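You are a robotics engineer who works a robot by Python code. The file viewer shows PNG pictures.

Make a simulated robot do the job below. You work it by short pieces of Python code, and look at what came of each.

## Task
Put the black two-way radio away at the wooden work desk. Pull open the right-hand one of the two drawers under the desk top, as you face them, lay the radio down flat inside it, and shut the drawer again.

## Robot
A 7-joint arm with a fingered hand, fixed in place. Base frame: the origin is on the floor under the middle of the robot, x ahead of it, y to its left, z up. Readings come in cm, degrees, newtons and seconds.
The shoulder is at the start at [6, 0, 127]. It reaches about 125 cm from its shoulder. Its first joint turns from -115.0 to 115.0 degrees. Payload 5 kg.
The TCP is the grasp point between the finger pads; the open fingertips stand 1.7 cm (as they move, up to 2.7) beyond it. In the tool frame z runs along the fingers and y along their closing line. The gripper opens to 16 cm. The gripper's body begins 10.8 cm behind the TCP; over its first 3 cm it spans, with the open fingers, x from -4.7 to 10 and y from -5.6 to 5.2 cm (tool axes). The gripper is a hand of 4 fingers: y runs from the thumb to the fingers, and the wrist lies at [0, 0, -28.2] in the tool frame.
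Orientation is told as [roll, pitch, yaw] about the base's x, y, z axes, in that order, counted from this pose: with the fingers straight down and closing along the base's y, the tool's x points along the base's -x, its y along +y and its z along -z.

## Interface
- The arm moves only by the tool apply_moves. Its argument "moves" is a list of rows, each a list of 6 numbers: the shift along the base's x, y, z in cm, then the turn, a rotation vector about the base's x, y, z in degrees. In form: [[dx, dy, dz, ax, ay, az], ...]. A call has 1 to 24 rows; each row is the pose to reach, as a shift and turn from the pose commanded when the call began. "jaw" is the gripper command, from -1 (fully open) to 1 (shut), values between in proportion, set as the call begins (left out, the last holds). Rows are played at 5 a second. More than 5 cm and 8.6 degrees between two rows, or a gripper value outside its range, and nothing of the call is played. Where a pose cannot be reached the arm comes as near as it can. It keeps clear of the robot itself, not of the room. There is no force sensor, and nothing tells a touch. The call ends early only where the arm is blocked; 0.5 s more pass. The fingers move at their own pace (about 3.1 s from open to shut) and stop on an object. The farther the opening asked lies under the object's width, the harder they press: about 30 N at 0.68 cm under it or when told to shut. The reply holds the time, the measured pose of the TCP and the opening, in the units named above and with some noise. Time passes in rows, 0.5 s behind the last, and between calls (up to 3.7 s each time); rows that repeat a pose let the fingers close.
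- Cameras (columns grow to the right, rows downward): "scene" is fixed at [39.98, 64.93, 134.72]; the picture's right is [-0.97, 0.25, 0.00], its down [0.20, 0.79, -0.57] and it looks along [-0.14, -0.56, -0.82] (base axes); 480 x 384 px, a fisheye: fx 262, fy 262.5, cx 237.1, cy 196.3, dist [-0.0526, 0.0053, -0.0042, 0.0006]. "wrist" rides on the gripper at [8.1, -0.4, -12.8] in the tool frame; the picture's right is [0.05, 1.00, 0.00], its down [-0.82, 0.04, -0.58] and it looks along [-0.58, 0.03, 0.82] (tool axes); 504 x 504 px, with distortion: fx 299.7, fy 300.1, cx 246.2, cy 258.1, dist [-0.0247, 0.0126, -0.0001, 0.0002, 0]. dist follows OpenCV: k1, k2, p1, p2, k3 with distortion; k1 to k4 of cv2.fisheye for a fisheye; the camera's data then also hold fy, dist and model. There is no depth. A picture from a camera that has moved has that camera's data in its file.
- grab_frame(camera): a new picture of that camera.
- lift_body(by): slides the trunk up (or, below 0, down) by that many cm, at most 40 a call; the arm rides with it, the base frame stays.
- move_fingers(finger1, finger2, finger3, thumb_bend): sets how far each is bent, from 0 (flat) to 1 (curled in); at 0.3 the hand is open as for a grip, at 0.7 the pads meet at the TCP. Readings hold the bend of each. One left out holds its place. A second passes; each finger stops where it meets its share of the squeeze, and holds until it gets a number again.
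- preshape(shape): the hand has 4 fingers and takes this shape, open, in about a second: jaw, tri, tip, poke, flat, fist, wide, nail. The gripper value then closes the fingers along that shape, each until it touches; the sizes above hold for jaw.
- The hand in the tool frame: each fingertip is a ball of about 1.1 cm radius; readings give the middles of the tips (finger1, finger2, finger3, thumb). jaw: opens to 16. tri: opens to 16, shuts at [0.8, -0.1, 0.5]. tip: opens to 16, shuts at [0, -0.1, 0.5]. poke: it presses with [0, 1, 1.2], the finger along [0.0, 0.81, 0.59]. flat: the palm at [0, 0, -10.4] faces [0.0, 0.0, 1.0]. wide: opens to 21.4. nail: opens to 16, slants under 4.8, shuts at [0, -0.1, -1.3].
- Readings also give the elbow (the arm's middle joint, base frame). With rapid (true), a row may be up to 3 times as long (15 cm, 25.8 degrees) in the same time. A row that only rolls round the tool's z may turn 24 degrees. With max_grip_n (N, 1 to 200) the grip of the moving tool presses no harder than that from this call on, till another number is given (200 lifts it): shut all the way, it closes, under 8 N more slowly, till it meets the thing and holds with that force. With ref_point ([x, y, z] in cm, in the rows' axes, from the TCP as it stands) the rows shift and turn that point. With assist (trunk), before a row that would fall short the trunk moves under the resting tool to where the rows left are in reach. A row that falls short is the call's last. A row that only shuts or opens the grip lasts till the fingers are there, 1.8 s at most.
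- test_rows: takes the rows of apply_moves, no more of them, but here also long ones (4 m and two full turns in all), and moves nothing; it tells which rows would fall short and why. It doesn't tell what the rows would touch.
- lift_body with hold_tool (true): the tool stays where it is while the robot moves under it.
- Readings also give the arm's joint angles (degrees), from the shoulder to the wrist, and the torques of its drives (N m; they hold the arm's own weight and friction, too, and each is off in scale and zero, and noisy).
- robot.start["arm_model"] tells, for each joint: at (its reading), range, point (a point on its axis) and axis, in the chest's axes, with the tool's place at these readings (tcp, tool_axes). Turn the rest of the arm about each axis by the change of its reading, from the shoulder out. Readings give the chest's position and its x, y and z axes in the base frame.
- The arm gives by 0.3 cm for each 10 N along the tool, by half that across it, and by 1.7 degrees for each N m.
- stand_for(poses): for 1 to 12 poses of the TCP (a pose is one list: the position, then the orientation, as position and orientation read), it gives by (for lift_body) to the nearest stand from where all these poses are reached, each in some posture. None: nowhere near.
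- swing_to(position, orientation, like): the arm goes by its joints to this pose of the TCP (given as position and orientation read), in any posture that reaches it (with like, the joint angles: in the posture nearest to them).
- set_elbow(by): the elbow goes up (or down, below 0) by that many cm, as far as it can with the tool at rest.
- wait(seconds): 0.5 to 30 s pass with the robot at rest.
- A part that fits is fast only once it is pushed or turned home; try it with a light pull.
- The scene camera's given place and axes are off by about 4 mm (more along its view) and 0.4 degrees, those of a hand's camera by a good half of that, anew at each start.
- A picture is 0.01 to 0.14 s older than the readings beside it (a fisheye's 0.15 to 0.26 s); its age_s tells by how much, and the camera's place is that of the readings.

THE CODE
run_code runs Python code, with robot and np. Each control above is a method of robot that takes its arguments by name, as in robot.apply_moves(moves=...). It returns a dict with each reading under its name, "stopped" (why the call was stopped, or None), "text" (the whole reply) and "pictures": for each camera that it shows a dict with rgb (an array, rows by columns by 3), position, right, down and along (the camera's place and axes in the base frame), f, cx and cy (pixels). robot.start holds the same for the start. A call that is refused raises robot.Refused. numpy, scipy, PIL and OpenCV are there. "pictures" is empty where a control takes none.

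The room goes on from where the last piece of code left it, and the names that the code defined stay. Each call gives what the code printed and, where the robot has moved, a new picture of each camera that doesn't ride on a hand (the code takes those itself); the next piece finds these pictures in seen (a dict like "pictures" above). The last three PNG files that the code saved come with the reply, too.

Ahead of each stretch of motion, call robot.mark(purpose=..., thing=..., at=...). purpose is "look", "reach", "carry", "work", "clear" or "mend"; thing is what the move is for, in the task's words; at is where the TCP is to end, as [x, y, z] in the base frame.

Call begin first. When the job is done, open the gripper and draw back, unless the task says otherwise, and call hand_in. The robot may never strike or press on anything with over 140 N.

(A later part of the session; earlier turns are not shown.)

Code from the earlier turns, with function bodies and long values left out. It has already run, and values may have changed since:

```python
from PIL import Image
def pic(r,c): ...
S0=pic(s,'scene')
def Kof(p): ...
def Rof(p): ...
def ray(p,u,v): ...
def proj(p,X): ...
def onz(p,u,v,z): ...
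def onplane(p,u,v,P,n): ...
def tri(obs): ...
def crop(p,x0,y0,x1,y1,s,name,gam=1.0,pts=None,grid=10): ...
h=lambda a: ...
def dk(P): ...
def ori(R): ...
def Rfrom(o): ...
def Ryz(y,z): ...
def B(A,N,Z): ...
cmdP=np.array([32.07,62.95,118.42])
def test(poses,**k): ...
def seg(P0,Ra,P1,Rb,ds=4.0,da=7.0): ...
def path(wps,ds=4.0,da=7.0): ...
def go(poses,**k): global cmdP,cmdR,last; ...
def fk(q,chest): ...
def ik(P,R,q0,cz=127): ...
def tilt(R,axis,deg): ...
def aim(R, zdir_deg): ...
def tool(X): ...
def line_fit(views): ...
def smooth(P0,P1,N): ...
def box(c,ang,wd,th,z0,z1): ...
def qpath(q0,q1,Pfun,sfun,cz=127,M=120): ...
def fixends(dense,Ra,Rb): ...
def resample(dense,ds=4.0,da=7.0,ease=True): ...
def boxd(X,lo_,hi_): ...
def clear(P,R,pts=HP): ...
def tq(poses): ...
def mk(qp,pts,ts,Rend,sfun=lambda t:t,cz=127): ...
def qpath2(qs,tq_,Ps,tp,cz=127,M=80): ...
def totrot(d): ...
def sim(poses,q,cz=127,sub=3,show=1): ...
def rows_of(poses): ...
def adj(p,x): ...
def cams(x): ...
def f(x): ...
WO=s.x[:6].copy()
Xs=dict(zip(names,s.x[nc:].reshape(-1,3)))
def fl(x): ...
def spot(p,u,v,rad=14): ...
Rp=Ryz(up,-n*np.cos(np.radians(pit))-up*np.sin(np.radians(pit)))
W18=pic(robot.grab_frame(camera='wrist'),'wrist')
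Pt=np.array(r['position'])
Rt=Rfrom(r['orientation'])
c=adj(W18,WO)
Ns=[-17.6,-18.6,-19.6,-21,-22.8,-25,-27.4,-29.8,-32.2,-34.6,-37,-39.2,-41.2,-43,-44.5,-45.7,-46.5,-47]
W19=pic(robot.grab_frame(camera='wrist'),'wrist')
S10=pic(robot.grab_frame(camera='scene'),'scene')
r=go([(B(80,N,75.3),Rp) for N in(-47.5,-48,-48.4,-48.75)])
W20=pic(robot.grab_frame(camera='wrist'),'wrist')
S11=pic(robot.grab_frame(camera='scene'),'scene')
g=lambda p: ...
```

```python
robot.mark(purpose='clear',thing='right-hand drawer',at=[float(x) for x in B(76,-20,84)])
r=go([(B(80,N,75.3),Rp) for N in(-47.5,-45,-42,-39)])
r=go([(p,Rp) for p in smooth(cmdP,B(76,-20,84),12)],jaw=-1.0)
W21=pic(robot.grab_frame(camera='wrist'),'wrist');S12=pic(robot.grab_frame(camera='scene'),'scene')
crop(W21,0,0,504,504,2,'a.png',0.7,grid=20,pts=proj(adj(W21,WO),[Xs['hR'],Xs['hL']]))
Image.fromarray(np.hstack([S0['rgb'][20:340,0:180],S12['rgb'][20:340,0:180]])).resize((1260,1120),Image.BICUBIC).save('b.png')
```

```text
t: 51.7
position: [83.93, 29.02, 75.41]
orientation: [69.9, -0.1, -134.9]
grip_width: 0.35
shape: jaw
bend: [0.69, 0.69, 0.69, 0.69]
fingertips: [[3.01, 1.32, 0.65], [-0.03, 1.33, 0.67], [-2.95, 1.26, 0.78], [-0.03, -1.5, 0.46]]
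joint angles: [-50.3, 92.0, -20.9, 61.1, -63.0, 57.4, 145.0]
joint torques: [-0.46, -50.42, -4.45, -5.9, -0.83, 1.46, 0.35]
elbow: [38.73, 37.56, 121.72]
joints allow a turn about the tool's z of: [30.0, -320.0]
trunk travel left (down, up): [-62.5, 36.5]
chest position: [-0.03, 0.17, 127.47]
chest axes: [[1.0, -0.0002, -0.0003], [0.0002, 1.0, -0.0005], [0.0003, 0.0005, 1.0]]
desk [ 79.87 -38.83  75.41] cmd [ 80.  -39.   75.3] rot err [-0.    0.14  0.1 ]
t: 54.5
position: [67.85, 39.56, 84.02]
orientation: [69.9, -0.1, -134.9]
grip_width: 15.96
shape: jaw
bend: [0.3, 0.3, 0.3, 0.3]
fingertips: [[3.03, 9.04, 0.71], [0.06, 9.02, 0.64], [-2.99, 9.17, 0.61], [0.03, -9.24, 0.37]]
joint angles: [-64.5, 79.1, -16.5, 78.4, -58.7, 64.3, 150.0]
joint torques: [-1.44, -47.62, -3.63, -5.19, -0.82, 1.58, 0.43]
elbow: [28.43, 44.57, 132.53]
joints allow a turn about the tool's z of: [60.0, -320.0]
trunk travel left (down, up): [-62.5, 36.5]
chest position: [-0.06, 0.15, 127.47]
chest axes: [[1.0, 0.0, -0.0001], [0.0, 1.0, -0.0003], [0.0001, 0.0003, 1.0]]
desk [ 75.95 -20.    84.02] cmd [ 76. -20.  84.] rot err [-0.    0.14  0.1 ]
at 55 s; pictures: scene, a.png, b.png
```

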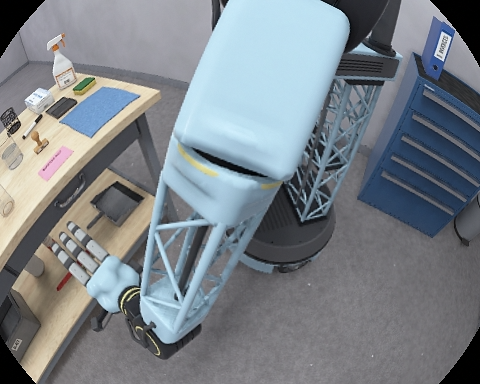

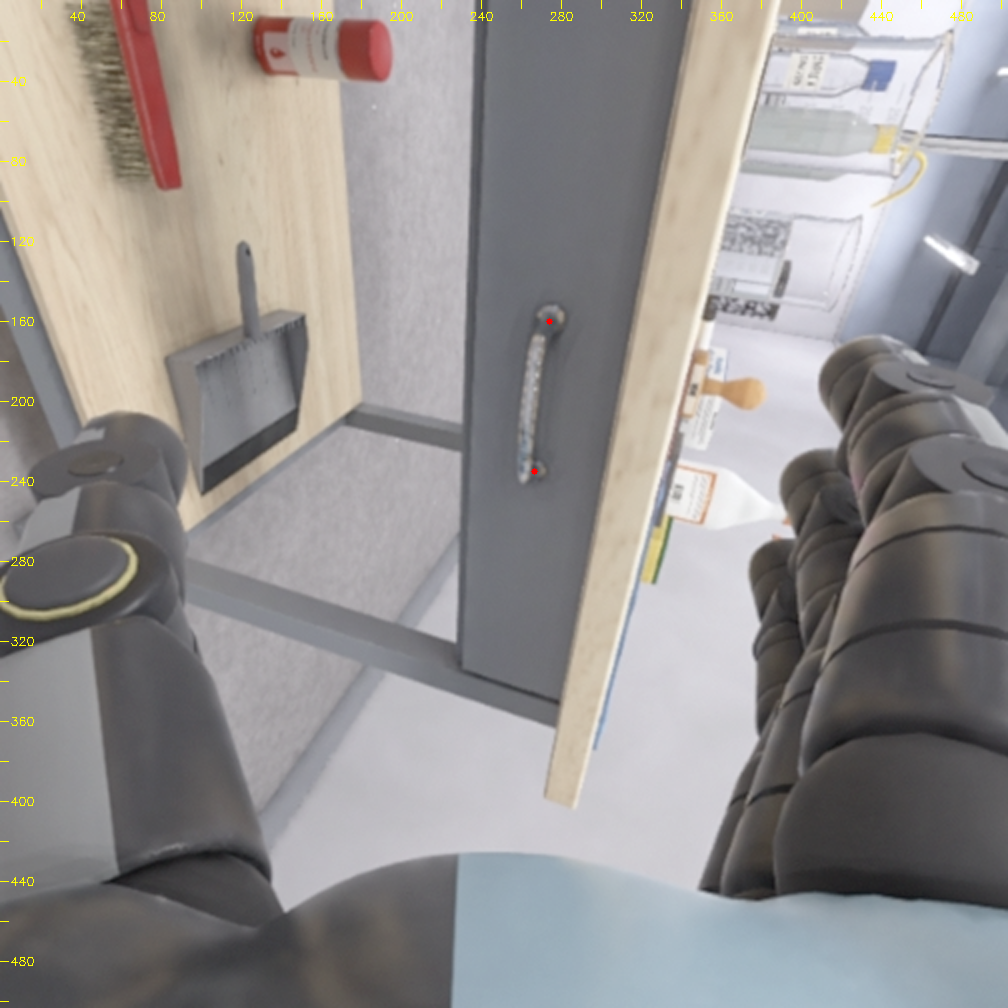

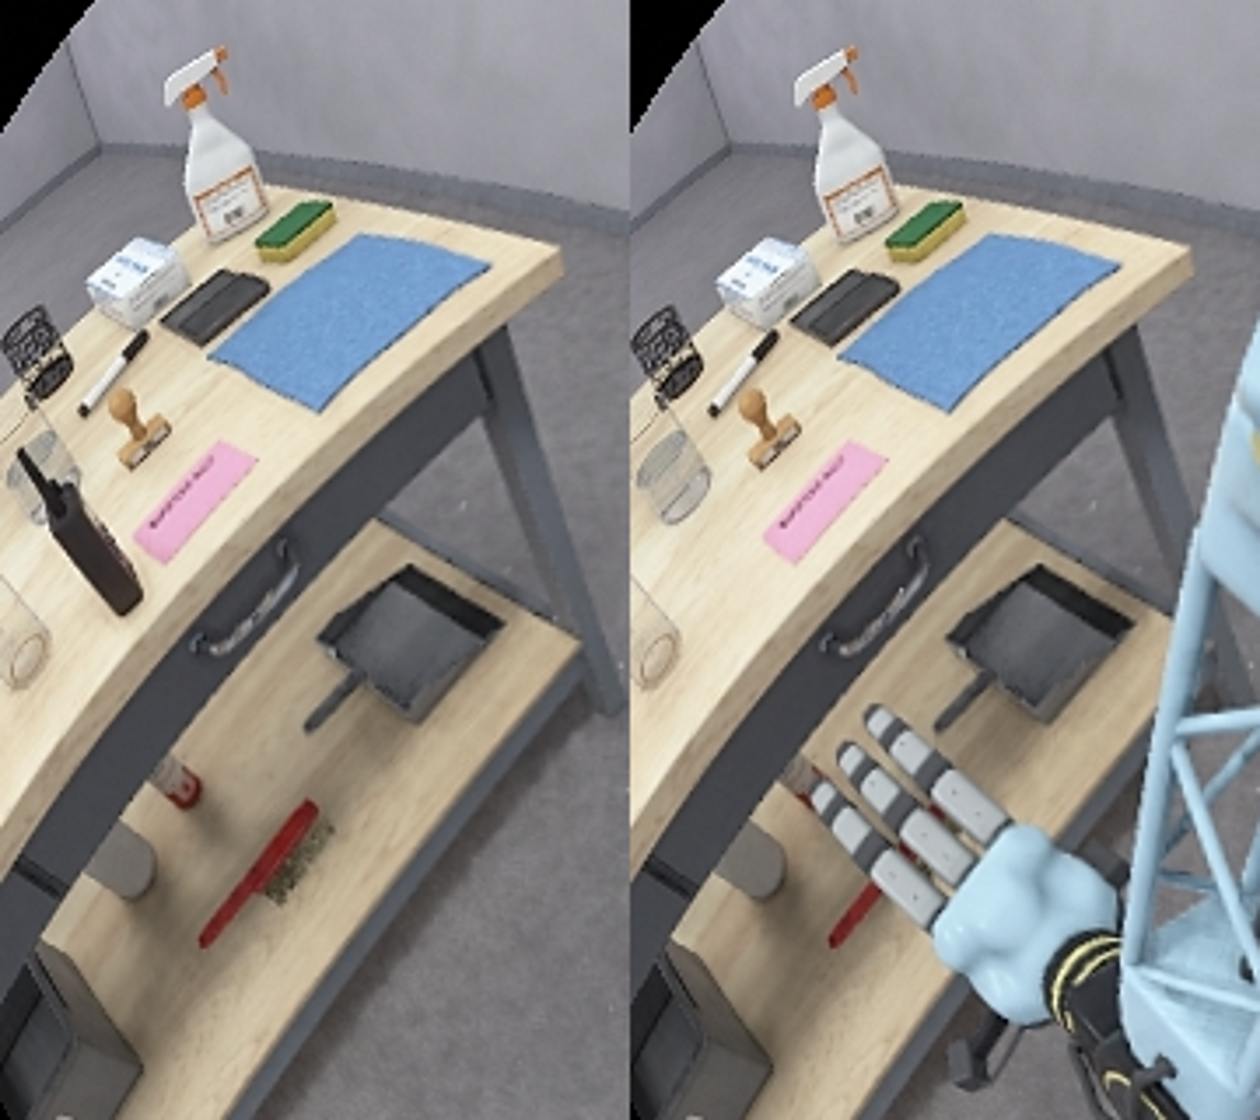

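Request:
hand_in()

```text
Handed in.
```

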